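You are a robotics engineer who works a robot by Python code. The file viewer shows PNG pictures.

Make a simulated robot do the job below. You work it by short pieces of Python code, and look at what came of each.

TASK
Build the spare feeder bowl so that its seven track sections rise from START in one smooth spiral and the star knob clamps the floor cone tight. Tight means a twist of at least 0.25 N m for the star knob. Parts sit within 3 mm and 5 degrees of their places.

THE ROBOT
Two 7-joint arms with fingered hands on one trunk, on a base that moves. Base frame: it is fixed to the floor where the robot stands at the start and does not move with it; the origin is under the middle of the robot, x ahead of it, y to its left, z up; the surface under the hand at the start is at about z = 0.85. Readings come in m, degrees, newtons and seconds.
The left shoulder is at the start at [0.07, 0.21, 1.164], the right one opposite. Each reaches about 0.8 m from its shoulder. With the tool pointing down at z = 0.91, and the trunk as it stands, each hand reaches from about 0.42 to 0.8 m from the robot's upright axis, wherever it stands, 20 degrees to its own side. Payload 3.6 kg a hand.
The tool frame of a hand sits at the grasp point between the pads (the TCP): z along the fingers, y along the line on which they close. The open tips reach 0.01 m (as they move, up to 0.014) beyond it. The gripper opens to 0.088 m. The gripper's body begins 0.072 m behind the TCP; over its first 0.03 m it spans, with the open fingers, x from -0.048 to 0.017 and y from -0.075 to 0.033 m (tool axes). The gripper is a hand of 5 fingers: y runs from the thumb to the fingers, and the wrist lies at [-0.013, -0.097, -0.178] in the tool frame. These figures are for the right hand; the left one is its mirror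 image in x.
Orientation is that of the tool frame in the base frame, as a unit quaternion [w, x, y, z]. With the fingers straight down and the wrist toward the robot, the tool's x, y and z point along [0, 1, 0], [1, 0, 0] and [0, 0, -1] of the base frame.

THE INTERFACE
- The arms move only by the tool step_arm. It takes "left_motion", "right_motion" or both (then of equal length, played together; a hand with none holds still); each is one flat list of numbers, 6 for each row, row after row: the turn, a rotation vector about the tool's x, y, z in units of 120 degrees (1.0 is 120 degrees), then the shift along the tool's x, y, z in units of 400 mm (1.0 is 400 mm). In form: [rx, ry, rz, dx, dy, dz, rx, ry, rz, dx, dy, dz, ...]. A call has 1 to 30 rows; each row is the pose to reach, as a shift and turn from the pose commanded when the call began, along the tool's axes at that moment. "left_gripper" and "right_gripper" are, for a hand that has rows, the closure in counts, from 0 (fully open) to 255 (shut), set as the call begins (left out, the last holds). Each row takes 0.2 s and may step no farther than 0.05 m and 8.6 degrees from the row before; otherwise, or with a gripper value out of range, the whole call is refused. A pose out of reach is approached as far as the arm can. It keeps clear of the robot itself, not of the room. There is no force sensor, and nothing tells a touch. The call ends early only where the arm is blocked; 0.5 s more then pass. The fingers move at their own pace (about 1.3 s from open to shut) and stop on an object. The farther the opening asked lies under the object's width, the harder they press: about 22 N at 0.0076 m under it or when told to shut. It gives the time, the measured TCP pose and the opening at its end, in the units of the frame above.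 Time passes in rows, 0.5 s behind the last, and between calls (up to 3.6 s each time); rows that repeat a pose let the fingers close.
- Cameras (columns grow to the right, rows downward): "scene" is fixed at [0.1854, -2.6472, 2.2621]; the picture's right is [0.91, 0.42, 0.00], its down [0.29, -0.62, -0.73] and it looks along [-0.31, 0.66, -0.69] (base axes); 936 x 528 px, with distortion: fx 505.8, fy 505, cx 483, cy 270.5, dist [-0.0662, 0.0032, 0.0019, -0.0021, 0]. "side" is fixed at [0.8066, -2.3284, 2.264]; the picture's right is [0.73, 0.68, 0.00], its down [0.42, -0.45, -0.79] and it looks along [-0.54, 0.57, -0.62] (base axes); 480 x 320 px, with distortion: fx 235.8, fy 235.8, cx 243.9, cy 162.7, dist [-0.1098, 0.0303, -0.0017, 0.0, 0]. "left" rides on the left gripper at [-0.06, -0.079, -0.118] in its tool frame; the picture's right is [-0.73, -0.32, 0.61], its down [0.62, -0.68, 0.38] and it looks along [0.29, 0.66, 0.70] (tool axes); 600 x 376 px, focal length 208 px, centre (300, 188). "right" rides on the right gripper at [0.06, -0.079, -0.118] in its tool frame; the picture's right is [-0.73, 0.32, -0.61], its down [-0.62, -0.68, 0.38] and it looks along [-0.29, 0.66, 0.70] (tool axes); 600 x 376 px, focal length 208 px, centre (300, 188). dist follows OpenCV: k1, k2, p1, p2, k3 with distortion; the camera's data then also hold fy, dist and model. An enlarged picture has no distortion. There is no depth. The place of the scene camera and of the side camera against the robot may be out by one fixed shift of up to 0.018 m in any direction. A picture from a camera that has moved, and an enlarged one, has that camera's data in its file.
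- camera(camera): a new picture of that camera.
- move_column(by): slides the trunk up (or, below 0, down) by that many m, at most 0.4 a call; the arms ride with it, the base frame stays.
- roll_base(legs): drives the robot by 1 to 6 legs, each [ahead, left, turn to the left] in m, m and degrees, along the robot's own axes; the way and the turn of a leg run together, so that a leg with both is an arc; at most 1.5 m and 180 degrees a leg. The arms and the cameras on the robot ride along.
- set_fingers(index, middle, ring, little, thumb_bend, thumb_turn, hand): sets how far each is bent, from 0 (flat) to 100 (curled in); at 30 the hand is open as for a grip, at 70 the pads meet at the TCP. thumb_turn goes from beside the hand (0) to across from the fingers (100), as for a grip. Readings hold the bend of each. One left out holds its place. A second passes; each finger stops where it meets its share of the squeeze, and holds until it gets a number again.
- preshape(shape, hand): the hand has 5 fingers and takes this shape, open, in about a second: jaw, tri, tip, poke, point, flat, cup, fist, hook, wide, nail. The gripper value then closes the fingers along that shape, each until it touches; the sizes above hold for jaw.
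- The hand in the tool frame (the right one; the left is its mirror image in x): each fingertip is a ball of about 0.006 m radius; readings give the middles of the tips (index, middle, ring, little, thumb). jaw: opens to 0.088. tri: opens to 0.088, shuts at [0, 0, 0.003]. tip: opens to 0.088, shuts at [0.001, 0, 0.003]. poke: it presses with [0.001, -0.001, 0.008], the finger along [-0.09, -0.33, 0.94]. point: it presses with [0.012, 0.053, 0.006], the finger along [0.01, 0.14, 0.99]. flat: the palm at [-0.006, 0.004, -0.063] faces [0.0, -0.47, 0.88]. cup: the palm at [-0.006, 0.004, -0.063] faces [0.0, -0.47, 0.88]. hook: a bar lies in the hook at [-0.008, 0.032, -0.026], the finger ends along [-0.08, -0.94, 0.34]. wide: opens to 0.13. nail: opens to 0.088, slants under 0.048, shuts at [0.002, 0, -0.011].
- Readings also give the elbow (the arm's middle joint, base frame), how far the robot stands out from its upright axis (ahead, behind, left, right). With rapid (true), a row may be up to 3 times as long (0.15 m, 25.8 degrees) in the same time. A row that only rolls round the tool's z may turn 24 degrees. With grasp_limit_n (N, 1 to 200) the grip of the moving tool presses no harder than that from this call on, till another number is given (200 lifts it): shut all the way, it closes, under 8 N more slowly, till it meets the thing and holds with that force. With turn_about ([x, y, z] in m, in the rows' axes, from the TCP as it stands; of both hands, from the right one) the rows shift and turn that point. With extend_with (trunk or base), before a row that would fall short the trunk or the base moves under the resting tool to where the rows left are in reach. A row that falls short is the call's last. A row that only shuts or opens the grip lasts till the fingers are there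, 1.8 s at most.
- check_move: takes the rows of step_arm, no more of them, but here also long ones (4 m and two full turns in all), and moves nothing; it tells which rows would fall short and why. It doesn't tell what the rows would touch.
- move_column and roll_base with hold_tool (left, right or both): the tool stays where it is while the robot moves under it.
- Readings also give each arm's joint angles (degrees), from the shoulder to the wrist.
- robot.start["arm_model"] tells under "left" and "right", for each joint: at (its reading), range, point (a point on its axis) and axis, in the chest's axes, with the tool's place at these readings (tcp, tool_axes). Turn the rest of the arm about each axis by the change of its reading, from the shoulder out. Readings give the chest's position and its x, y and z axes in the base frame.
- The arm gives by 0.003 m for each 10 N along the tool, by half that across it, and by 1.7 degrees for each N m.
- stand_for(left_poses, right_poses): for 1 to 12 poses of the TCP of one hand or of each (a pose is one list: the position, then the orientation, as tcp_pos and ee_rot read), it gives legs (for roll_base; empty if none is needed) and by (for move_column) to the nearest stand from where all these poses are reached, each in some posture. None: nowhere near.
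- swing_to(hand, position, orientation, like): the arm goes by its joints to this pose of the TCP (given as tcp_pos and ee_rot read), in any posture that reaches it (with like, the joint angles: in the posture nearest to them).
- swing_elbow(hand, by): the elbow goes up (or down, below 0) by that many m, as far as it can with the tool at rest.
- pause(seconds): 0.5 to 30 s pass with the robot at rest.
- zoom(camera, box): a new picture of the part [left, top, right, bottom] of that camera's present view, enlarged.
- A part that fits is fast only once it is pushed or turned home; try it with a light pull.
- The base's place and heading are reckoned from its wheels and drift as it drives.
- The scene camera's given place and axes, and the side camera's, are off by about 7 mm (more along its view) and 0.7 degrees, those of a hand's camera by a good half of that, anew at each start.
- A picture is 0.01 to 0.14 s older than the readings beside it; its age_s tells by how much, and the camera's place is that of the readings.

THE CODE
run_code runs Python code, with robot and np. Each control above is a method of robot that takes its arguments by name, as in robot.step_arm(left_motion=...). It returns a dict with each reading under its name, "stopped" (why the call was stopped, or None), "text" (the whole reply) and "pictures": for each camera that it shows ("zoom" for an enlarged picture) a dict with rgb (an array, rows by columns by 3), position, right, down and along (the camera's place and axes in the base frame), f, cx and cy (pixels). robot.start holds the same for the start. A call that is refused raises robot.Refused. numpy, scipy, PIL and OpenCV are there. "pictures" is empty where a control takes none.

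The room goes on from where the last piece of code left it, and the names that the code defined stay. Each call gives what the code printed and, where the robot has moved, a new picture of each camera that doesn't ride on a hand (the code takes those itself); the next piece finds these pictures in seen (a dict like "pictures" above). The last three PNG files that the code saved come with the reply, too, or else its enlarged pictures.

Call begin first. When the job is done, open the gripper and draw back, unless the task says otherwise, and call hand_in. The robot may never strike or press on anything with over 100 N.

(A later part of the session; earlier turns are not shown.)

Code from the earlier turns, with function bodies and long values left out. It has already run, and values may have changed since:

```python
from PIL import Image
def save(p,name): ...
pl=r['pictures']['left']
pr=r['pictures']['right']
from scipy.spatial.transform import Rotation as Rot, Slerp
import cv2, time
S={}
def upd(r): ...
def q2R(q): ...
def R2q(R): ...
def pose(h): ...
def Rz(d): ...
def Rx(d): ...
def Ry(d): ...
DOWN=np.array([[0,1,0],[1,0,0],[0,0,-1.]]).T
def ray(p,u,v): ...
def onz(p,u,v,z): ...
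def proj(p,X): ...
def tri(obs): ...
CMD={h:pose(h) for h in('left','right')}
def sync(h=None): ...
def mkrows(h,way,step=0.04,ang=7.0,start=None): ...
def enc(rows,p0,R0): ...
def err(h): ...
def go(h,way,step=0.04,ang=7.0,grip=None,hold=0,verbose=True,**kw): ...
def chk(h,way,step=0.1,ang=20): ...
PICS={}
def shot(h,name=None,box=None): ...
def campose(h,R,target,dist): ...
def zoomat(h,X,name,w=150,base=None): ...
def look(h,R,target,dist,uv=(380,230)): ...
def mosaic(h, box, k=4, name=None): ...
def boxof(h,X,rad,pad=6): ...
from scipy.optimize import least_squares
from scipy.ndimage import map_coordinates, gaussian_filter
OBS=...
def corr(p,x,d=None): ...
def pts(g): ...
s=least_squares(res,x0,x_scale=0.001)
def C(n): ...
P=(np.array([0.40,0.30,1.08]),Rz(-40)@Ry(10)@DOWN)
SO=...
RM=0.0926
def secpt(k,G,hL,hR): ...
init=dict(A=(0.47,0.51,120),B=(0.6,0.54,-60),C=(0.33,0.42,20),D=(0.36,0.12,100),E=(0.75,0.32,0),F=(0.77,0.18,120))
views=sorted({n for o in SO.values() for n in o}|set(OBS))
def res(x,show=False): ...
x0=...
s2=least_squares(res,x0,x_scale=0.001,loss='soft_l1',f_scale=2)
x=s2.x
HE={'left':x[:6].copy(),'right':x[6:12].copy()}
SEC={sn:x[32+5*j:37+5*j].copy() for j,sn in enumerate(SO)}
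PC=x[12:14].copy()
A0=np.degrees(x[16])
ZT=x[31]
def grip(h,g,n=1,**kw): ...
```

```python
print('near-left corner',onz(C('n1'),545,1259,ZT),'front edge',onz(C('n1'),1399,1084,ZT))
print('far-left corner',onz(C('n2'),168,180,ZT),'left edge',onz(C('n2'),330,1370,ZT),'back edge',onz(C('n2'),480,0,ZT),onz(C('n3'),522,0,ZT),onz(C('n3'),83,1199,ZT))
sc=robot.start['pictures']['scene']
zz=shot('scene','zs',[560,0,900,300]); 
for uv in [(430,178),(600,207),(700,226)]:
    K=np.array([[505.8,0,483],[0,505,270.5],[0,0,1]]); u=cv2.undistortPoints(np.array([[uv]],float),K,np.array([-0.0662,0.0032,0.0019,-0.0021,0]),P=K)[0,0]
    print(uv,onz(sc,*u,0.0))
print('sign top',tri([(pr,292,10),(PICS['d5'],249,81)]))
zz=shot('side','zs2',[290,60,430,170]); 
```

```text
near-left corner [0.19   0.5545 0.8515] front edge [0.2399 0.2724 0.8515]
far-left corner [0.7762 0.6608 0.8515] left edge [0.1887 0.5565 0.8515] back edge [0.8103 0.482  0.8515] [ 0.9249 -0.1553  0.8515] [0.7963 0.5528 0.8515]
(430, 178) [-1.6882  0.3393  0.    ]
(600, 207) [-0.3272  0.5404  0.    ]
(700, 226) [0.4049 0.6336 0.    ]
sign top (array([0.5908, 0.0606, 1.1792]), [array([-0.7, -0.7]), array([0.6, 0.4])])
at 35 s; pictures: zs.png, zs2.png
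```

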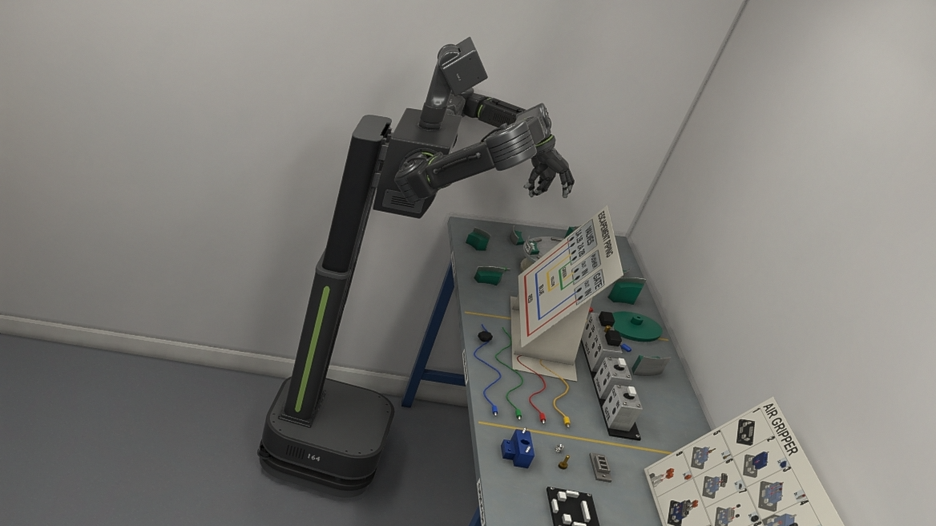

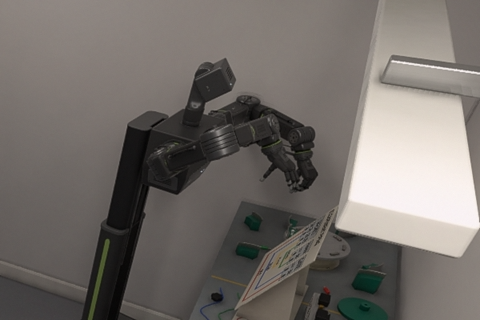

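```python
AM=robot.start['arm_model']
def rod(a,t):
    K=np.array([[0,-a[2],a[1]],[a[2],0,-a[0]],[-a[1],a[0],0]]); return np.eye(3)+np.sin(t)*K+(1-np.cos(t))*K@K
ARM={h:dict(at=np.array(AM[h]['at']),rng=np.array(AM[h]['range']),pt=np.array(AM[h]['point']),ax=np.array(AM[h]['axis'])/np.linalg.norm(AM[h]['axis'],axis=1)[:,None],tcp=np.array(AM[h]['tcp']),R=np.array(AM[h]['tool_axes']).T) for h in AM}
def fk(h,q,chest=None):
    m=ARM[h]; 
    if chest is None: chest=(np.array(S['chest position']),np.array(S['chest axes']).T)
    t,R=chest[0].copy(),chest[1].copy(); P=[];AX=[]
    for i in range(7):
        P.append(t+R@m['pt'][i]); AX.append(R@m['ax'][i])
        Q=rod(m['ax'][i],np.radians(q[i]-m['at'][i])); t=t+R@(m['pt'][i]-Q@m['pt'][i]); R=R@Q
    return t+R@m['tcp'],R@m['R'],np.array(P),np.array(AX)
for h in('left','right'):
    p,R,P,_=fk(h,S[h+'_joint angles']); print(p-pose(h)[0],np.degrees(Rot.from_matrix(R@pose(h)[1].T).as_rotvec()),P[3],S[h+'_elbow'],R.T@(P[5]-p))
def ik(h,p,R,q0,chest=None,it=60,margin=0):
    m=ARM[h]; q=np.array(q0,float); lo,hi=m['rng'][:,0]+margin,m['rng'][:,1]-margin; q=np.clip(q,lo,hi)
    for _ in range(it):
        t,Rr,P,AX=fk(h,q,chest); e=np.r_[p-t,0.2*Rot.from_matrix(R@Rr.T).as_rotvec()]
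        if np.linalg.norm(e)<2e-4: return q,True
        J=np.r_[np.cross(AX,t-P).T,0.2*AX.T]; free=np.ones(7,bool)
        for k in range(3):
            Jf=J*free; dq=np.degrees(Jf.T@np.linalg.solve(Jf@Jf.T+2e-4*np.eye(6),e))
            bad=((q<=lo+1e-6)&(dq<0))|((q>=hi-1e-6)&(dq>0))
            if not (bad&free).any(): break
            free&=~bad
        dq*=min(1,20/max(np.abs(dq).max(),1e-9)); q=np.clip(q+dq,lo,hi)
    return q,False
TH=10.2; RT=Rz(TH)
def W(u,v,z): return RT@np.array([u,v,z],float)
def UV(p): return np.asarray(p)@RT
def TR(phi,tilt=0): return Rz(phi+TH)@Ry(tilt)@DOWN
def yawof(R): return (np.degrees(np.arctan2(R[1,1],R[0,1]))-TH+180)%360-180
for k,v in dict(stud=[*PC,0.97],signtop=[0.5908,0.0606,1.1792],signlow=[0.4394,0.0431,0.9249],signbase=[0.6071,0.0606,0.8563],c1=[0.19,0.5545,0.85],c2=[0.7762,0.6608,0.85],c3=[0.9249,-0.1553,0.85],elbow=S['left_elbow']).items(): print(k,UV(v))
for k,v in SEC.items(): print(k,UV([v[0],v[1],0])[:2],np.degrees(v[2])-TH)
print('sign low right',UV(onz(PICS['d5'],320,305,0.925)))
for nm,(a,b) in dict(conehole=((427,126),(580,226))).items(): X=tri([(corr(pl,HE['left']),*a),(C('n3'),*b)]); print(nm,X,UV(X[0]))
print(UV(tri([(pr,280,325),(PICS['d5'],256,322)])[0]))
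```

```text
[-0.0033 -0.0026  0.0017] [-0.0999 -0.1369 -0.0367] [0.0825 0.5171 1.2599] [0.0848, 0.5191, 1.2609] [ 0.0126 -0.0969 -0.1778]
[-0.0037 -0.0025  0.0016] [ 0.0697 -0.115   0.0857] [ 0.2645 -0.3618  1.4527] [0.2636, -0.3602, 1.4504] [-0.0125 -0.0968 -0.1778]
stud [0.5916 0.1738 0.97  ]
signtop [ 0.5922 -0.045   1.1792]
signlow [ 0.4401 -0.0354  0.9249]
signbase [ 0.6082 -0.0479  0.8563]
c1 [0.2852 0.5121 0.85  ]
c2 [0.881  0.5129 0.85  ]
c3 [ 0.8828 -0.3166  0.85  ]
elbow [0.1754 0.4959 1.2609]
A [0.4976 0.381 ] 186.19852560609013
B [0.6966 0.4227] -52.208678761824274
C [0.3583 0.2996] 33.46018536640619
D [0.375  0.0513] 88.34218483157642
E [0.7985 0.1815] -32.651570194308675
F [0.7832 0.0418] 91.83474174173988
sign low right [ 0.4112 -0.4422  0.925 ]
conehole (array([0.7966, 0.0131, 0.8821]), [array([-0.4, -0.6]), array([2.5, 1.8])]) [ 0.7863 -0.1282  0.8821]
[ 0.3458 -0.3118  0.8691]
at 35 s; pictures: none, as the robot has not moved
```

```python
def chest_at(u,v,z,hd=0): return (W(u,v,z)+Rz(TH+hd)@[0.003,0,0],Rz(TH+hd))
SG=[]
for t in np.linspace(0,1,16):
    for v in np.linspace(-0.445,-0.037,22): SG.append([0.44+0.152*t,v,0.925+0.255*t])
for t in np.linspace(0,1,12):
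    for v in np.linspace(-0.40,-0.09,16): SG.append([0.60-0.04*t,v,0.855+0.27*t])
SG=np.array(SG)
def body(h,q,chest=None):
    p,R,P,_=fk(h,q,chest); sx=1 if h=='left' else -1
    B=[(P[3],0.066),((P[1]+P[3])/2,0.055)]+[(P[3]+(P[5]-P[3])*t,0.05) for t in(0.25,0.5,0.75,1)]
    B+=[(p+R@[0.013*sx,-0.065,-0.135],0.042),(p+R@[0.013*sx,-0.02,-0.085],0.04),(p+R@[-0.06*sx,-0.079,-0.125],0.03),(p+R@[0.012*sx,0.02,-0.05],0.03),(p+R@[0,0.03,0],0.01),(p+R@[0,-0.03,0],0.01)]
    return UV(np.array([b[0] for b in B])),np.array([b[1] for b in B])
def clear(h,q,chest=None):
    X,r=body(h,q,chest)
    return dict(side=(0.561-X[:,1]-r).min(),back=(0.885-X[:,0]-r).min(),sign=(np.linalg.norm(X[:,None]-SG[None],axis=2).min(1)-r).min())
SEEDS={'left':[[115,50,-110,90,90,-60,30],[110,60,-100,90,110,-50,-90],[120,40,-120,100,60,-75,140],[140,30,-90,90,60,-70,100],[90,30,-110,60,120,-60,-40]]}
SEEDS['left']+=[[a,b,c,d,e-180,-f,(g+360)%360-180] for a,b,c,d,e,f,g in SEEDS['left']]
SEEDS['right']=SEEDS['left']
def best(h,p,R,chest,margin=4):
    b=None
    for q0 in SEEDS[h]:
        q,ok=ik(h,p,R,q0,chest,40,margin)
        if ok:
            c=min(clear(h,q,chest).values())
            if b is None or c>b[0]: b=(c,q)
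            if c>0.02: break
    return b
def slot(k,z=0.935,r=0.0938):
    a=np.radians(180-45*k); return np.array([0.5916+r*np.cos(a),0.1738+r*np.sin(a),z])
PICK=dict(A=(0.4976,0.381,186.2,1),E=(0.7985,0.1815,-32.7,2),D=(0.375,0.0513,88.3,3),C=(0.3583,0.2996,33.5,4),B=(0.6966,0.4227,-52.2,6),F=(0.7832,0.0418,91.8,7))
t=time.time()
for ub,vb,zc in[(0,-0.07,1.28),(0,-0.07,1.38),(0.12,-0.07,1.38)]:
    ch=chest_at(ub,vb,zc); print('stand',ub,vb,zc)
    for n,(u,v,psi,k) in PICK.items():
        for flip in(0,180):
            f0=(psi+flip+180)%360-180; f1=(180-45*k+flip+180)%360-180
            b0=best('left',W(u,v,0.87),TR(f0),ch); b1=best('left',W(*slot(k,0.98)),TR(f1),ch)
            f=lambda b:'none' if b is None else f'{b[0]:.3f} {b[1].round(0)}'
            print(' ',n,round(f0),f(b0),'->',round(f1),f(b1))
print(time.time()-t)
```

```text
stand 0 -0.07 1.28
  A -174 none -> 135 none
  A 6 0.073 [  83.   71. -126.   88.   39.  -19.   69.] -> -45 0.083 [  91.   67. -114.   94.  109.  -33.  -32.]
  E -33 none -> 90 0.158 [ 101.   28. -138.   69.   86.  -77.  132.]
  E 147 none -> -90 none
  D 88 0.013 [  94.    2. -143.  104.  -93.   75.    9.] -> 45 0.167 [  93.   34. -121.   69.   63.  -61.   96.]
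  D -92 0.057 [  77.   50. -120.  109.  100.  -25.  -50.] -> -135 none
  C 34 0.061 [  85.   77. -139.  125.    9.  -62.  122.] -> 0 0.129 [  91.   34. -118.   65.   74.  -36.   48.]
  C -146 0.095 [  78.   63. -119.   83.  120.  -76. -139.] -> -180 none
  B -52 none -> -90 0.100 [ 79.  32. -95.  59. 125. -63. -76.]
  B 128 none -> 90 none
  F 92 none -> -135 0.093 [  97.   25. -134.   60.  154.  -77. -124.]
  F -88 none -> 45 0.026 [ 102.   29. -129.  106.   59.  -77.  131.]
stand 0 -0.07 1.38
  A -174 none -> 135 none
  A 6 0.104 [  56.   60. -109.   68.   19.  -11.   85.] -> -45 0.103 [  75.   60. -111.   83.  117.  -23.  -45.]
  E -33 none -> 90 0.158 [  80.   27. -122.   55.   71.  -77.  131.]
  E 147 none -> -90 none
  D 88 0.013 [  75.    2. -142.   86. -103.   75.    5.] -> 45 0.167 [  79.   27. -121.   54.   58.  -52.   98.]
  D -92 0.057 [  62.   42. -117.   91.  111.  -21.  -69.] -> -135 none
  C 34 0.093 [  65.   62. -133.  106.   -0.  -58.  137.] -> 0 0.129 [  78.   26. -119.   50.   73.  -26.   47.]
  C -146 0.134 [  60.   51. -112.   62.  122.  -71. -149.] -> -180 none
  B -52 none -> -90 0.100 [ 68.  24. -93.  41. 126. -61. -89.]
  B 128 none -> 90 none
  F 92 none -> -135 0.093 [  80.   20. -127.   43.  149.  -77. -130.]
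  F -88 none -> 45 0.026 [  82.   28. -122.   95.   45.  -77.  131.]
stand 0.12 -0.07 1.38
  A -174 0.082 [  66.   42. -131.   44.  -55.   76.   -1.] -> 135 0.150 [  95.   35. -142.   93.  -81.   77.    7.]
  A 6 0.067 [  54.   74. -117.   91.  -24.  -21.  125.] -> -45 0.063 [  88.   76. -133.  109.   87.  -12.  -19.]
  E -33 none -> 90 0.158 [  93.   39. -139.   94.   68.  -76.  156.]
  E 147 none -> -90 0.106 [  70.   59. -104.   71.  135.  -57. -102.]
  D 88 none -> 45 0.153 [  84.   46. -124.   94.   40.  -64.  120.]
  D -92 0.057 [  62.   47. -129.  111.   38.  -11.   -0.] -> -135 none
  C 34 0.077 [  57.   68. -142.  117.  -17.  -69.  149.] -> 0 0.129 [  82.   46. -121.   92.   34.  -38.   84.]
  C -146 0.086 [  65.   66. -127.   89.  116.  -54. -143.] -> -180 none
  B -52 none -> -90 0.100 [  72.   46. -106.   88.  118.  -40.  -70.]
  B 128 none -> 90 -0.029 [  93.    7. -140.   87.  -91.   77.  -11.]
  F 92 none -> -135 0.093 [  73.   45. -107.   88.  119.  -65. -106.]
  F -88 none -> 45 none
10.498637914657593
at 35 s; pictures: none, as the robot has not moved
```

```python
def base(): 
    b=S['robot x, y, heading']; return np.r_[UV([b[0],b[1],0])[:2],b[2]-TH]
def roll_to(u,v,hd=0,**kw):
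    b=base(); d=Rz(-b[2])@np.array([u-b[0],v-b[1],0]); legs=[]
    if np.linalg.norm(d)>0.003: legs.append([float(d[0]),float(d[1]),0.0])
    if abs(hd-b[2])>0.7: legs.append([0.0,0.0,float(hd-b[2])])
    r=upd(robot.roll_base(legs=legs,**kw)); sync(); print('base',base(),r['stopped'],'out',S['stands out'],'chest z',S['chest position'][2]); return r
sync()
r=upd(robot.roll_base(legs=[[0,-0.075,0]])); sync(); print(base(),r['stopped'])
r=roll_to(0.03,-0.075,0)
r=upd(robot.move_column(by=0.05)); sync()
for h in('left','right'): print(h,UV(pose(h)[0]),yawof(pose(h)[1]),clear(h,S[h+'_joint angles']))
```

```text
[ -0.0133  -0.0688 -10.4   ] None
base [ 0.0348 -0.0832  0.3   ] None out [0.472, 0.267, 0.585, 0.424] chest z 1.2669
left [0.4373 0.2618 1.1182] -26.71625645919289 {'side': np.float64(0.05476817505942455), 'back': np.float64(0.3930198181089598), 'sign': np.float64(0.28550090235921843)}
right [ 0.438  -0.1358  1.2954] 0.18887849147128577 {'side': np.float64(0.6080203474101522), 'back': np.float64(0.4008571860947109), 'sign': np.float64(0.1628259319651461)}
at 41 s; pictures: scene, side
```

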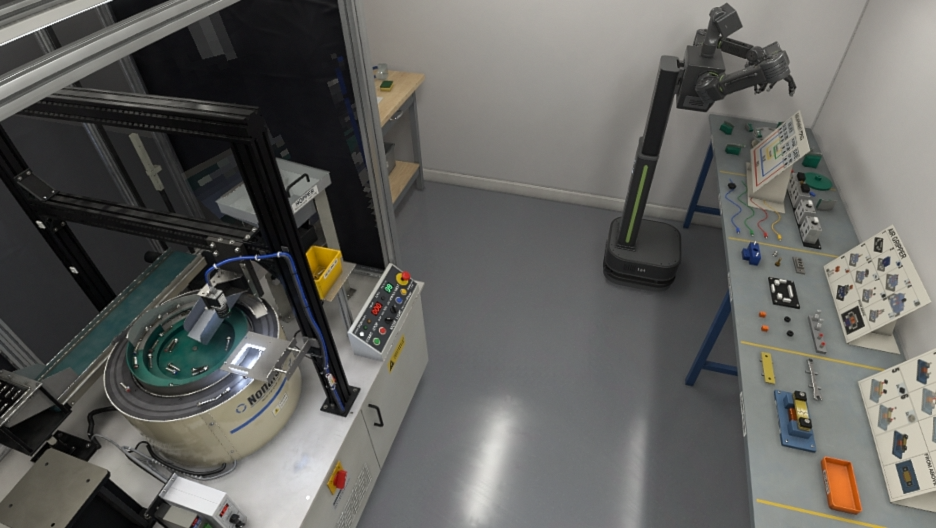

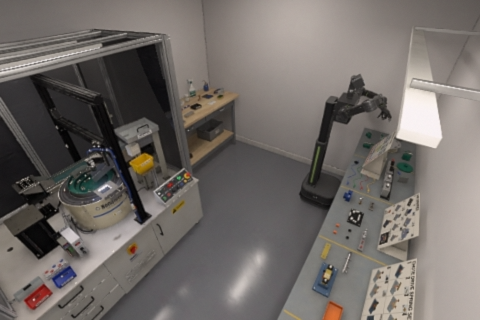

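```python
RI,RO,HALF,HW,TW=0.0775,0.1103,np.radians(22.0),0.016,0.003
H0,DH=0.0120,0.0068
def heights(k): return (H0,H0) if k==0 else (H0+DH*(k-1),H0+DH*k)
def sec_edges(k,ds=0.0015):
    hL,hR=heights(k); E=[]
    hh=lambda a:hL+(hR-hL)*(HALF-a)/(2*HALF)
    def P(r,a,z): return np.stack([r*np.cos(a)-RM,r*np.sin(a),z+0*r*a],-1)
    t=np.linspace(0.03,0.97,40); a=HALF*(1-2*t)
    for r,z in[(RI,hh(a)),(RI,0*a),(RO-TW,hh(a)+HW),(RO,hh(a)+HW),(RO,0*a)]: E.append(P(r+0*a,a,z))
    for a0 in(HALF,-HALF):
        h=hh(a0); t=np.linspace(0.08,0.92,18); o=np.ones_like(t)
        E+=[P(RI+(RO-TW-RI)*t,a0*o,h*o),P(RI+(RO-RI)*t,a0*o,0*o)]
        t=np.linspace(0.1,0.9,max(5,int(h/ds))); o=np.ones_like(t); E+=[P(RI*o,a0*o,h*t),P((RO-TW)*o,a0*o,h*t)]
        t=np.linspace(0.06,0.94,int((h+HW)/ds)); o=np.ones_like(t); E.append(P(RO*o,a0*o,(h+HW)*t))
        t=np.linspace(0.15,0.85,8); o=np.ones_like(t); E.append(P((RO-TW)*o,a0*o,h+HW*t))
    return E
def sec_inside(k,X,m=0.0003):
    hL,hR=heights(k); r=np.hypot(X[...,0]+RM,X[...,1]); a=np.arctan2(X[...,1],X[...,0]+RM); h=hL+(hR-hL)*(HALF-a)/(2*HALF); z=X[...,2]
    return (np.abs(a)<HALF-m/0.09)&(z>m)&(r<RO-m)&(((r>RI+m)&(z<h-m))|((r>RO-TW+m)&(z<h+HW-m)))
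class Obj:
    def __init__(s,E,inside=None):
        s.X=np.concatenate(E); T=np.concatenate([np.gradient(e,axis=0) for e in E]); s.T=T/np.linalg.norm(T,axis=1)[:,None]; s.inside=inside; s.id=np.concatenate([[i]*len(e) for i,e in enumerate(E)])
def Sec(k): return Obj(sec_edges(k),lambda X:sec_inside(k,X))
def Tm(p,R): M=np.eye(4);M[:3,:3]=R;M[:3,3]=p;return M
def ap(M,X): return X@M[:3,:3].T+M[:3,3]
def visible(X,cam,occ):
    d=cam['position']-X; d/=np.linalg.norm(d,axis=1)[:,None]
    Y=X[:,None]+d[:,None]*np.r_[np.arange(0.001,0.02,0.0007),np.arange(0.02,0.2,0.0015)][None,:,None]; v=np.ones(len(X),bool)
    for o,M in occ:
        if o.inside: v&=~o.inside(ap(np.linalg.inv(M),Y)).any(1)
    return v
def handmask(cam):
    # dark, colourless parts of the hand, from a few capsules
    if 'mask' in cam: return cam['mask']
    m=np.zeros(cam['rgb'].shape[:2],np.uint8); h=cam['hand']; t,R=cam['tool']; sx=1 if h=='left' else -1; tips=np.array(cam.get('tips',S[h+'_fingertips']))
    caps=[]
    for i in range(4): caps.append((tips[i],np.array([tips[i][0],max(tips[i][1],0.02)+0.012,-0.03]),0.0085)); caps.append((np.array([tips[i][0],max(tips[i][1],0.02)+0.012,-0.03]),np.array([tips[i][0],0.02,-0.075]),0.011))
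    mid=np.array([0.0,min(tips[4][1],-0.01)-0.008,-0.035])
    caps+=[(tips[4],mid,0.010),(mid,np.array([-0.002*sx,-0.03,-0.08]),0.018)]
    for a,b,r in caps:
        for s_ in np.linspace(0,1,14):
            X=t+R@(a+(b-a)*s_); z=(X-cam['position'])@cam['along']; uv=proj(cam,X)
            if z>0.02: cv2.circle(m,(int(uv[0]),int(uv[1])),int(r*cam['f']/z*1.1),255,-1)
    cam['mask']=m; return m
def measure(cam,o,M,occ,N,usemask=True):
    X=ap(M,o.X); v=visible(X,cam,occ); uv=proj(cam,X); t=proj(cam,ap(M,o.X+o.T*1e-4))-uv; L=np.linalg.norm(t,axis=1); n=np.stack([-t[:,1],t[:,0]],1)/L[:,None]
    H_,W_=cam['rgb'].shape[:2]; v&=(uv[:,0]>3)&(uv[:,0]<W_-4)&(uv[:,1]>3)&(uv[:,1]<H_-4)&((X-cam['position'])@cam['along']>0.02)
    if usemask: v[v]&=handmask(cam)[uv[v,1].astype(int),uv[v,0].astype(int)]==0
    if 'sm' not in cam: cam['sm']=gaussian_filter(np.log(cam['rgb'].astype(float)+12),(0.9,0.9,0))
    idx=np.where(v)[0]; s_=np.arange(-N-1,N+1.01,0.5); tt=t/L[:,None]
    prof=0
    for w in(-2,0,2):
        Q=uv[idx,None]+n[idx,None]*s_[None,:,None]+tt[idx,None]*w-0.5
        prof=prof+np.stack([map_coordinates(cam['sm'][...,c],[Q[...,1],Q[...,0]],order=1,mode='nearest') for c in range(3)],-1)/3
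    g=np.linalg.norm(prof[:,2:]-prof[:,:-2],axis=2); ss=s_[1:-1]
    pk=np.zeros_like(g,bool); pk[:,1:-1]=(g[:,1:-1]>=g[:,:-2])&(g[:,1:-1]>g[:,2:])
    sc=np.minimum(g,0.12)*pk*np.exp(-0.5*(ss/(0.7*N))**2)*(1+g); j=sc.argmax(1); gm=g[np.arange(len(j)),j]; ok=(gm>0.03)&(sc.max(1)>0)
    idx=idx[ok]; return idx,uv[idx]+n[idx]*ss[j[ok]][:,None],n[idx],np.minimum(gm[ok],0.12)/0.12,uv[v]
def dM(M,d):
    M2=M.copy(); M2[:3,3]+=d[:3]; M2[:3,:3]=Rot.from_rotvec(d[3:6]).as_matrix()@M[:3,:3]; return M2
def fit(cams,o,M,sig=(0.01,0.01,0.01,0.05,0.05,0.1),Ns=(20,14,10,6,4,3),occ=[],usemask=True,name=None):
    d=np.zeros(6); sig=np.array(sig)
    for N in Ns:
      for rep in range(2):
        Mc=dM(M,d); ms=[measure(c,o,Mc,occ+[(o,Mc)],N,usemask) for c in cams]; fs=max(0.7,N/4)
        def rs(d):
            out=[]
            for c,(idx,q,n,w,_) in zip(cams,ms):
                e=((proj(c,ap(dM(M,d),o.X[idx]))-q)*n).sum(1); out.append(np.sign(e)*np.sqrt(np.log1p((e/fs)**2)*w)*0.35)
            return np.concatenate(out+[d/sig])
        d=least_squares(rs,d,x_scale=[1e-3]*3+[1e-2]*3,max_nfev=15).x
    Mc=dM(M,d); e=np.concatenate([((proj(c,ap(Mc,o.X[m[0]]))-m[1])*m[2]).sum(1) for c,m in zip(cams,ms)])
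    print(f'fit n={len(e)}/{sum(len(m[4]) for m in ms)} inl={(np.abs(e)<1.2).mean():.2f} shift mm',(UV(d[:3])*1000).round(1),'deg',np.degrees(UV(d[3:])).round(2))
    return Mc
def overlay(cam,objs,name,usemask=True,crop=None):
    im=cam['rgb'].copy(); im=np.clip(255*(im/255.)**0.75,0,255).astype(np.uint8)
    cols=[(255,255,0),(255,0,255),(0,255,255),(255,80,0)]
    for i,(o,M) in enumerate(objs):
        X=ap(M,o.X); uv=proj(cam,X[visible(X,cam,objs)])
        for u,v in uv:
            if 0<=u<im.shape[1] and 0<=v<im.shape[0] and not(usemask and handmask(cam)[int(v),int(u)]): cv2.circle(im,(int((u-0.5)*16),int((v-0.5)*16)),20,cols[i%4],-1,cv2.LINE_AA,4)
    Image.fromarray(im).save(name+'.png')
def view(h,X=None,rad=0.07,k=4,box=None,name='v'):
    q=mosaic(h,box or boxof(h,X,rad),k); q['tips']=S[h+'_fingertips']; PICS[name]=q; return corr(q,HE[h])
def desc(M):
    z=UV(M[:3,2]); return f"uvz {UV(M[:3,3]).round(4)} dir {(np.degrees(np.arctan2(M[1,0],M[0,0]))-TH+180)%360-180:.2f} lean {np.degrees(z[:2]).round(2)}"
MS={n:Tm(W(u,v,ZT),Rz(psi+TH)) for n,(u,v,psi,k) in PICK.items()}
grip('left',90)
go('left',(W(0.46,0.37,0.99),TR(6.2)))
cA=view('left',MS['A'][:3,3],0.06)
MA=fit([cA],Sec(1),MS['A'],sig=(0.01,0.01,1e-4,1e-4,1e-4,0.05)); print(desc(MA))
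overlay(cA,[(Sec(1),MA)],'o1'); shot('left','s1')
```

```text
90 w 0.056 [45.0, 45.0, 95.0, 97.0, 44.0, 99.0] [[-0.0071, 0.0332, 0.003], [0.0077, 0.0334, 0.0041], [0.0215, -0.006, -0.0459], [0.0309, -0.0068, -0.0535], [0.0005, -0.0344, 0.0022]] None
left at [0.3861 0.4455 0.9913] err mm [-1.1 -0.1  1.3] deg [ 0.1 -0.1 -0.3] w 0.056 J [103.5, 93.8, -130.9, 112.1, 48.9, -34.6, 46.8]
fit n=234/236 inl=0.83 shift mm [ 0.9 -2.2  0. ] deg [ 0.   0.  -0.1]
uvz [0.4985 0.3788 0.8515] dir -173.90 lean [ 0. -0.]
at 44 s; pictures: scene, side, o1.png, s1.png
```

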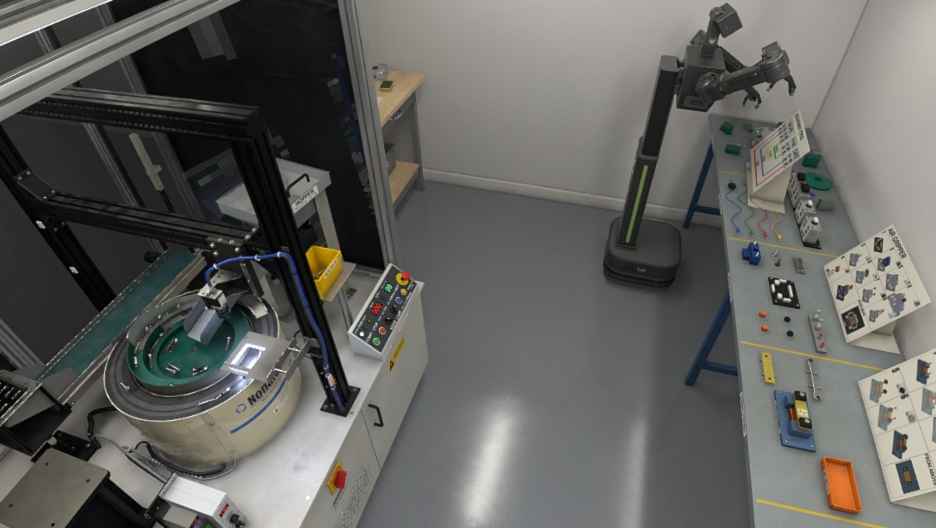

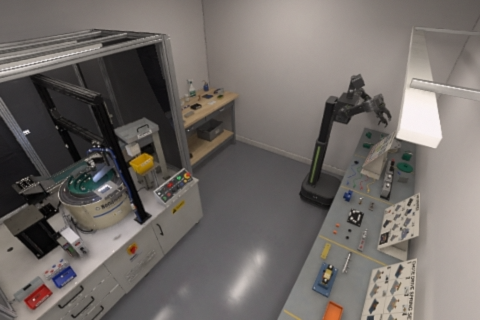

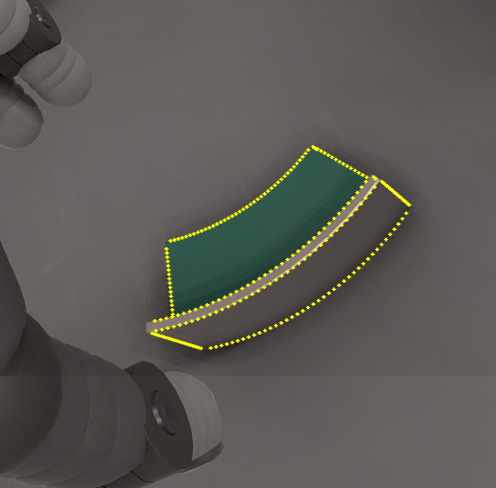

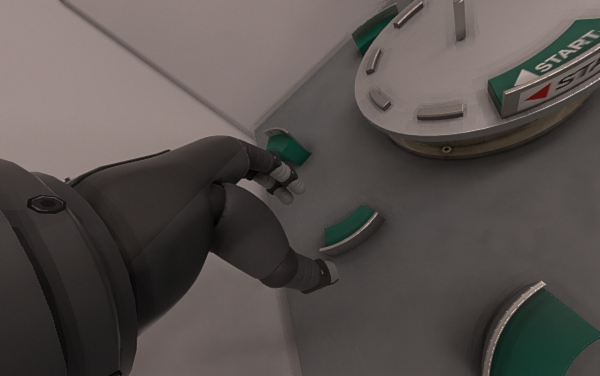

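```python
def grasp_pose(M,flip,dz,dt=0.0):
    psi=np.degrees(np.arctan2(M[1,0],M[0,0]))-TH
    return ap(M,np.array([0.0013,dt,dz])),TR(psi+flip)
UP=np.array([0,0,1.0])
pg,Rg=grasp_pose(MA,180,0.0125)
go('left',(pg+0.04*UP,Rg))
cA=view('left',MA[:3,3],0.06)
MA=fit([cA],Sec(1),MA,sig=(0.01,0.01,0.002,1e-4,1e-4,0.05)); print(desc(MA))
overlay(cA,[(Sec(1),MA)],'o1')
pg,Rg=grasp_pose(MA,180,0.0125)
go('left',(pg,Rg),step=0.01)
cA=view('left',MA[:3,3],0.06)
MA=fit([cA],Sec(1),MA,sig=(0.01,0.01,0.002,1e-4,1e-4,0.05)); print(desc(MA))
overlay(cA,[(Sec(1),MA)],'o2')
def inhand(cam,M):
    Mt=np.linalg.inv(Tm(*cam['tool']))@M
    print('in hand mm',(Mt[:3,3]*1000).round(1),'x axis',Mt[:3,0].round(3),'z axis',Mt[:3,2].round(3)); return Mt
inhand(cA,MA)
```

```text
left at [0.4196 0.4594 0.9044] err mm [-2.7 -1.4  0.4] deg [-0.1  0.2 -0. ] w 0.056 J [81.7, 77.1, -125.2, 94.4, 32.4, -20.2, 70.8]
fit n=161/161 inl=0.89 shift mm [-1.5 -0.1 -0.1] deg [0.   0.   0.02]
uvz [0.497  0.3788 0.8514] dir -173.87 lean [ 0. -0.]
left at [0.4187 0.4613 0.8645] err mm [-2.1  0.9  0.6] deg [-0.   0.2 -0.1] w 0.056 J [69.6, 72.8, -118.2, 87.8, 21.2, -16.9, 82.0]
fit n=109/112 inl=0.95 shift mm [0.6 0.8 0.5] deg [0.   0.   0.14]
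uvz [0.4976 0.3795 0.8519] dir -173.74 lean [ 0. -0.]
in hand mm [-0.7  3.8 12.6] x axis [-0.004 -1.     0.003] z axis [ 0.    -0.003 -1.   ]
at 47 s; pictures: scene, side, o1.png, o2.png
```

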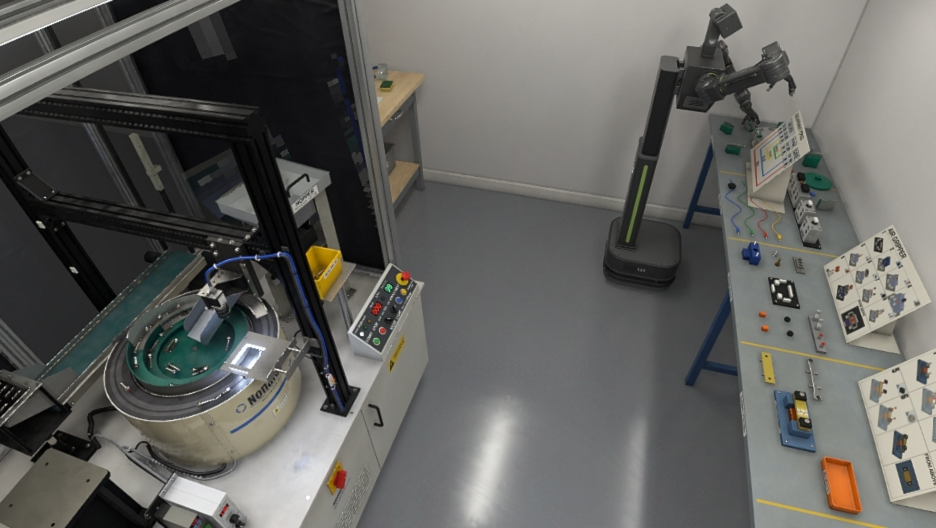

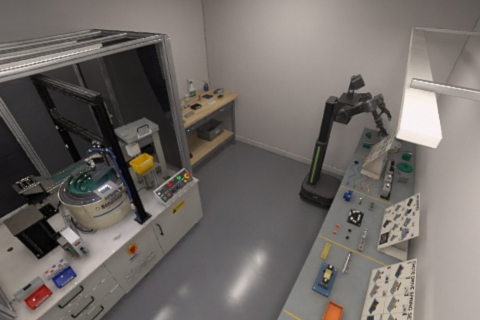

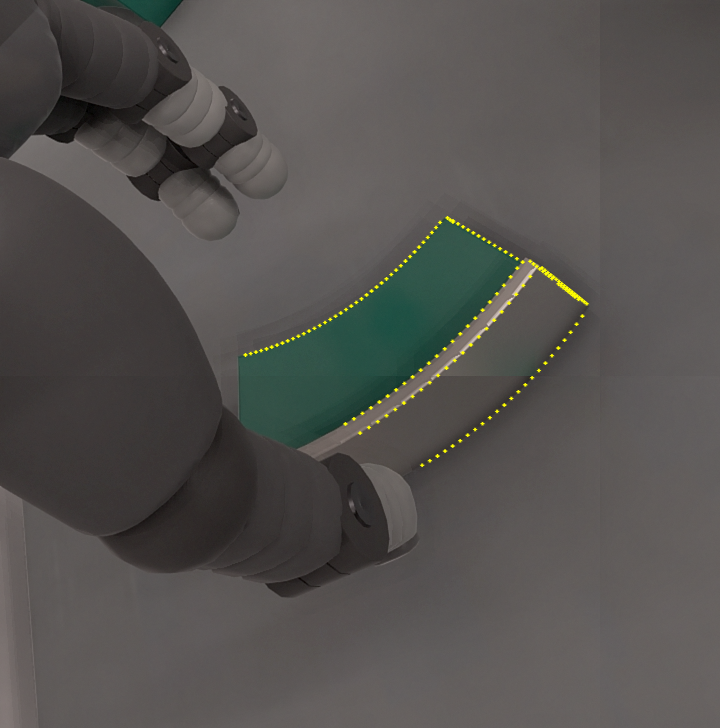

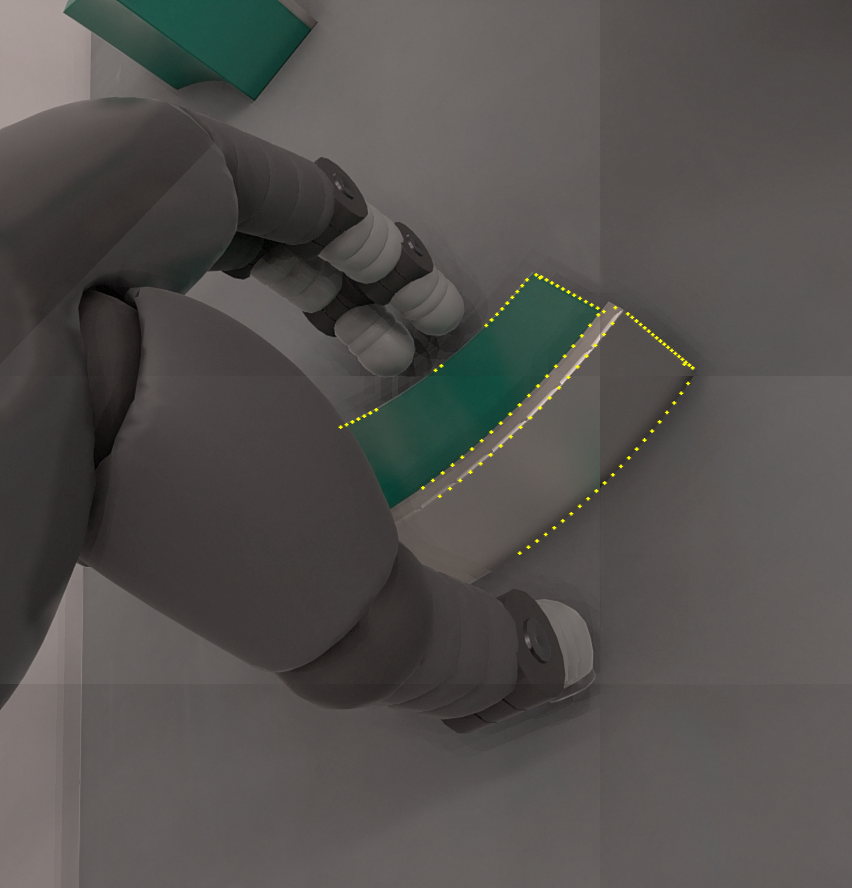

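```python
def nudge(h,d=(0,0,0),rot=(0,0,0),about=None,**kw):
    # d in bench axes (m), rot in degrees about bench axes
    p,R=CMD[h]; Q=Rot.from_rotvec(RT@np.radians(rot)).as_matrix(); c=p if about is None else about
    return go(h,(c+Q@(p-c)+RT@np.array(d,float),Q@R),**kw)
nudge('left',(0.0023,0,0))
grip('left',140)
grip('left',255,grasp_limit_n=15)
cA=view('left',MA[:3,3],0.055)
MA=fit([cA],Sec(1),MA,sig=(0.005,0.005,0.001,0.03,0.03,0.05)); print(desc(MA)); inhand(cA,MA)
overlay(cA,[(Sec(1),MA)],'o1')
```

```text
left at [0.4223 0.4628 0.8643] err mm [-0.8  2.   0.4] deg [-0.   0.2  0.1] w 0.056 J [69.9, 72.3, -118.5, 87.1, 21.9, -16.7, 81.6]
140 w 0.0396 [52.0, 53.0, 95.0, 97.0, 52.0, 100.0] [[-0.0076, 0.026, 0.0031], [0.0076, 0.0255, 0.0035], [0.0215, -0.006, -0.0459], [0.031, -0.0063, -0.0518], [0.0001, -0.0263, 0.0031]] None
255 w 0.0279 [57.0, 57.0, 98.0, 100.0, 57.0, 100.0] [[-0.0072, 0.0206, 0.0026], [0.0086, 0.0194, 0.0029], [0.0206, -0.0061, -0.0501], [0.0315, -0.0068, -0.0552], [-0.0008, -0.0203, 0.0016]] None
fit n=84/89 inl=0.95 shift mm [ 1.7 -0.4 -0.4] deg [ 0.35  0.49 -0.08]
uvz [0.4993 0.3791 0.8515] dir -173.81 lean [ 0.49 -0.35]
in hand mm [-1.6  1.5 13. ] x axis [-0.004 -1.    -0.007] z axis [-0.005  0.007 -1.   ]
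at 50 s; pictures: scene, side, o1.png
```

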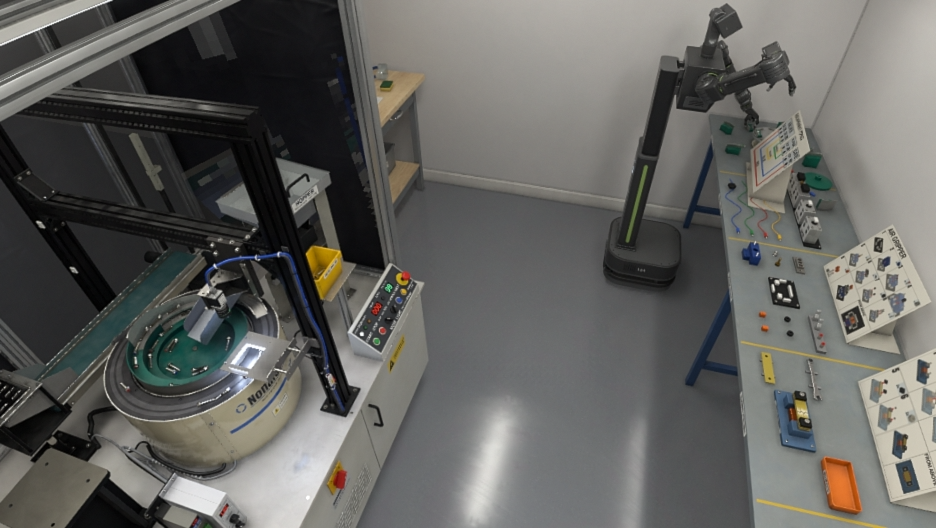

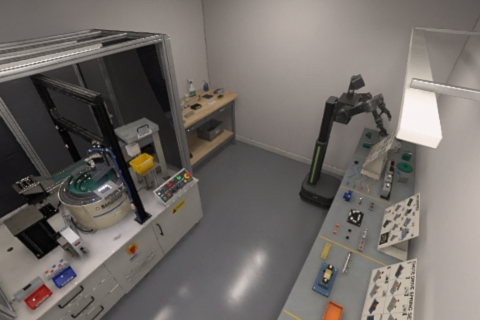

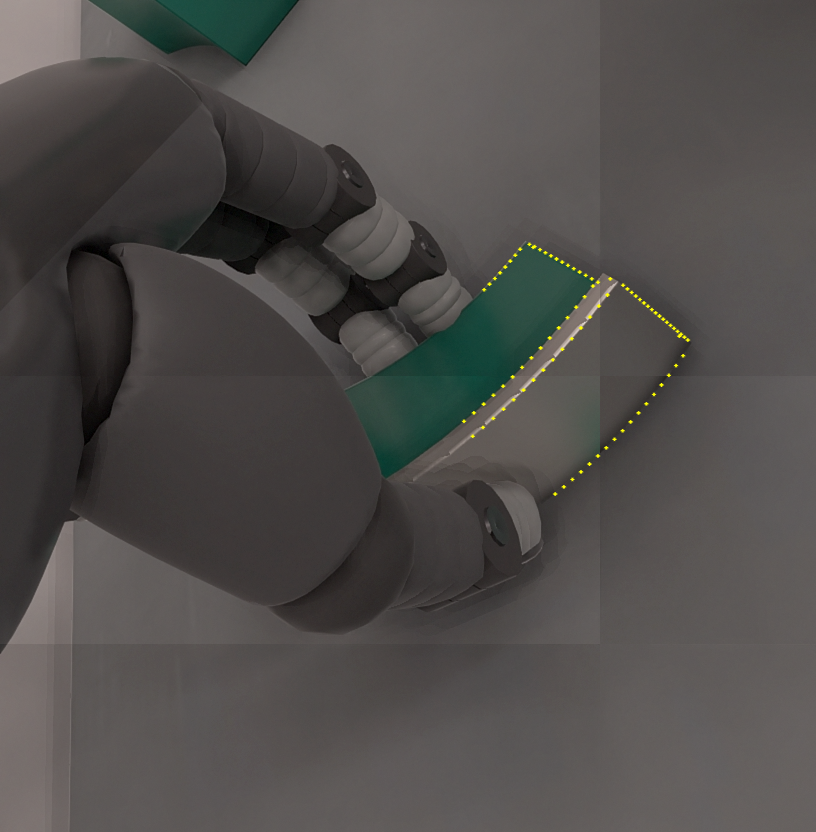

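```python
nudge('left',(0,0,0.02),step=0.008)
nudge('left',(0,0,0.11))
def plate_edges(g,keys=range(1,8),rim=True):
    r1,r2,ha,hk,rr=g[:5]; E=[]
    def P(r,a,z): return np.stack([r*np.cos(a),r*np.sin(a),z+0*r*a],-1)
    for k in keys:
        a0=-k*np.pi/4; t=np.linspace(-0.9,0.9,16); s_=np.linspace(0.2,0.8,6)
        for z in(0,hk):
            E+=[P(r1+0*t,a0+ha*t,z),P(r2+0*t,a0+ha*t,z),P(r1+(r2-r1)*s_,a0+ha+0*s_,z),P(r1+(r2-r1)*s_,a0-ha+0*s_,z)]
    if rim: a=np.linspace(0,2*np.pi,200,endpoint=False); E.append(P(rr+0*a,a,0))
    return E
def plate_inside(g,X,m=0.0002):
    r=np.hypot(X[...,0],X[...,1]); a=(np.arctan2(X[...,1],X[...,0])+np.pi/8)%(np.pi/4)-np.pi/8; z=X[...,2]
    return ((r>g[0]+m)&(r<g[1]-m)&(np.abs(a)<g[2]-m/0.09)&(z<g[3]-m)&(z>-0.001))|((r<0.004)&(z>0)&(z<0.05))
def Plate(g=None,keys=range(1,8)):
    g=PG if g is None else g
    return Obj(plate_edges(g,keys),lambda X:plate_inside(g,X))
def slotM(MP,k): return MP@Tm([0,0,0],Rz(-45*k))@Tm([RM,0,0],np.eye(3))
PG=np.array([0.0875,0.0975,np.radians(10),0.006,0.114]); MP=Tm([*PC,0.921],Rz(A0))
vs=['m1','m2','m3','m4','n1','n2','n3']; FLAT=[[-0.0096,0.0812,-0.0217],[0.0094,0.0884,-0.0167],[0.0275,0.0819,-0.0209],[0.0456,0.0625,-0.0309],[-0.0339,0.0474,-0.0397]]
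cams=[C(n) for n in vs]
for c in cams: c['tips']=FLAT
Ms=[fit([c],Plate(),MP,sig=(0.002,0.002,0.002,0.005,0.005,0.005),Ns=(8,5,3),occ=[(Sec(0),slotM(MP,0))]) for c in cams]
for it in range(3):
    o=Plate(); ms=[measure(c,o,M,[(o,M),(Sec(0),slotM(M,0))],4) for c,M in zip(cams,Ms)]
    def rs(x):
        X=np.concatenate(plate_edges(x[:5])); out=[]
        for i,(c,M,(idx,q,n,w,_)) in enumerate(zip(cams,Ms,ms)):
            d=x[5+6*i:11+6*i]; e=((proj(c,ap(dM(M,d),X[idx]))-q)*n).sum(1); out+=[np.sign(e)*np.sqrt(np.log1p(e**2)*w)*0.35,d/0.001]
        return np.concatenate(out)
    xx=least_squares(rs,np.r_[PG,np.zeros(6*len(cams))],x_scale=1e-3,max_nfev=15).x; PG=xx[:5]; Ms=[dM(M,xx[5+6*i:11+6*i]) for i,M in enumerate(Ms)]
    print(PG*1000,np.degrees(PG[2]))
for M in Ms: print(desc(M))
overlay(cams[3],[(Plate(),Ms[3]),(Sec(0),slotM(Ms[3],0))],'o1')
overlay(cams[1],[(Plate(),Ms[1]),(Sec(0),slotM(Ms[1],0))],'o2')
```

```text
left at [0.4218 0.4622 0.8837] err mm [-1.3  1.4 -0.2] deg [-0.1  0.1  0.1] w 0.0283 J [75.4, 74.6, -121.5, 90.6, 27.6, -18.3, 75.8]
left at [0.422  0.4607 0.995 ] err mm [-1.1 -0.1  1.1] deg [-0.1  0.1 -0.1] w 0.0215 J [95.7, 86.9, -122.1, 104.7, 55.2, -33.2, 44.3]
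fit n=630/633 inl=0.87 shift mm [-0.9  1.  -0.7] deg [ 0.17 -0.07  0.04]
fit n=628/636 inl=0.85 shift mm [0.4 0.3 0.4] deg [ 0.05 -0.08 -0.07]
fit n=609/636 inl=0.90 shift mm [0.3 0.4 0.5] deg [ 0.21  0.03 -0.38]
fit n=481/501 inl=0.87 shift mm [0.1 0.6 0.2] deg [ 0.09 -0.01 -0.13]
fit n=252/267 inl=0.81 shift mm [ 0.6 -0.1 -1.7] deg [-0.02  0.01  0.02]
fit n=327/337 inl=0.87 shift mm [0.8 0.3 0.3] deg [-0.09 -0.06  0.08]
fit n=345/352 inl=0.83 shift mm [ 1.5  0.1 -0.8] deg [ 0.08  0.21 -0.19]
[ 87.7136  97.5078 179.4924   5.8309 114.028 ] 10.284155636071823
[ 87.7513  97.5252 182.2028   5.8573 114.0604] 10.43944922398709
[ 87.7559  97.5318 182.9187   5.8543 114.0602] 10.48046854848916
uvz [0.5908 0.1747 0.92  ] dir -179.97 lean [-0.06 -0.2 ]
uvz [0.592  0.174  0.9212] dir 180.00 lean [-0.09 -0.06]
uvz [0.5921 0.1743 0.9212] dir 179.81 lean [ 0.05 -0.16]
uvz [0.5919 0.1743 0.9211] dir 179.95 lean [-0.  -0.1]
uvz [0.5922 0.1737 0.9201] dir -179.95 lean [-0.01  0.02]
uvz [0.5923 0.174  0.9216] dir -179.89 lean [-0.04  0.07]
uvz [0.593  0.1739 0.9201] dir 179.87 lean [ 0.21 -0.09]
at 52 s; pictures: scene, side, o1.png, o2.png
```

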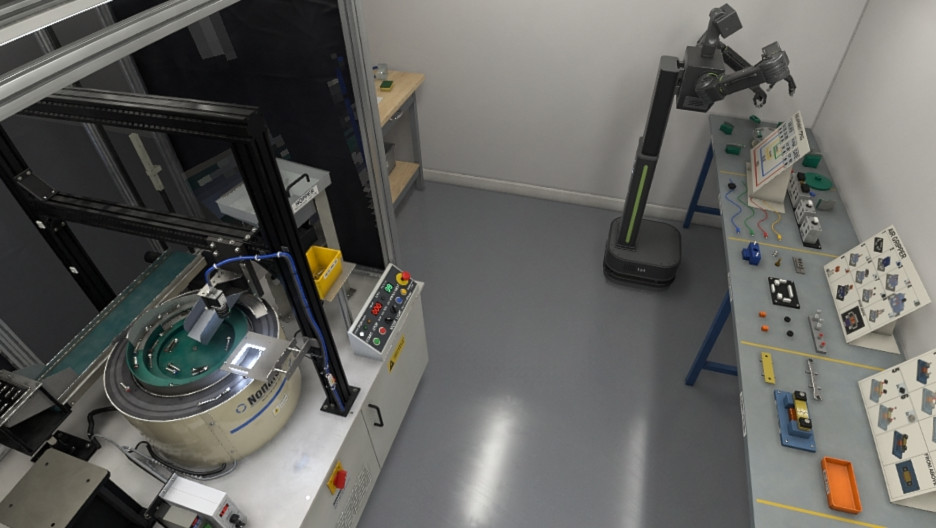

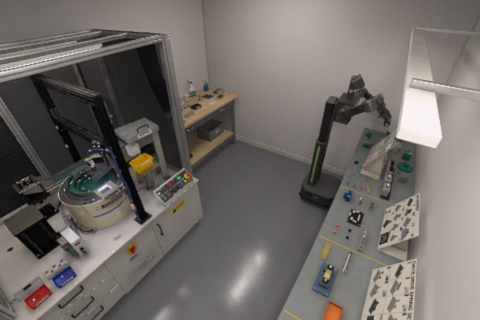

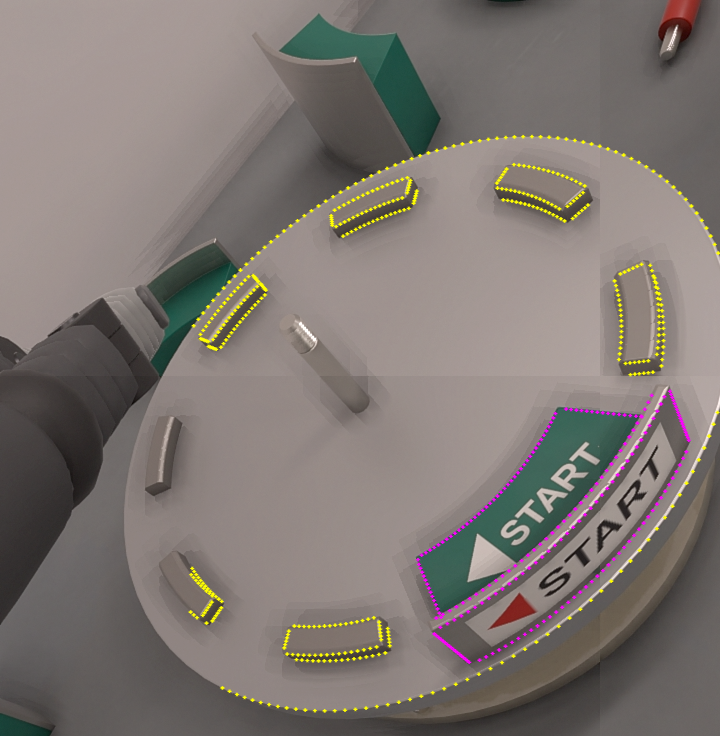

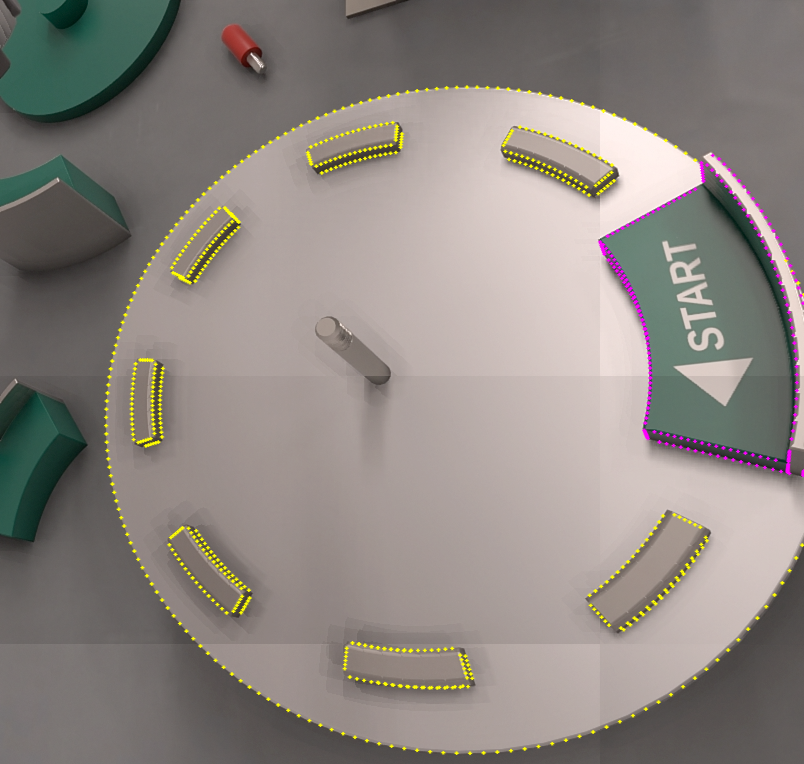

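```python
print(S['left_fingertips'],S['left_bend'])
c=view('left',box=[200,110,420,330]); save(c,'o1.png'); shot('left','s1')
shot('scene','zs',[715,85,795,145])
```

```text
[[-0.0066, 0.0106, 0.0007], [0.0076, 0.0114, 0.0006], [0.0213, -0.0033, -0.0536], [0.031, -0.0048, -0.0586], [-0.0024, -0.0022, -0.0017]] [69.0, 68.0, 100.0, 100.0, 85.0, 100.0]
at 53 s; pictures: o1.png, s1.png, zs.png
```

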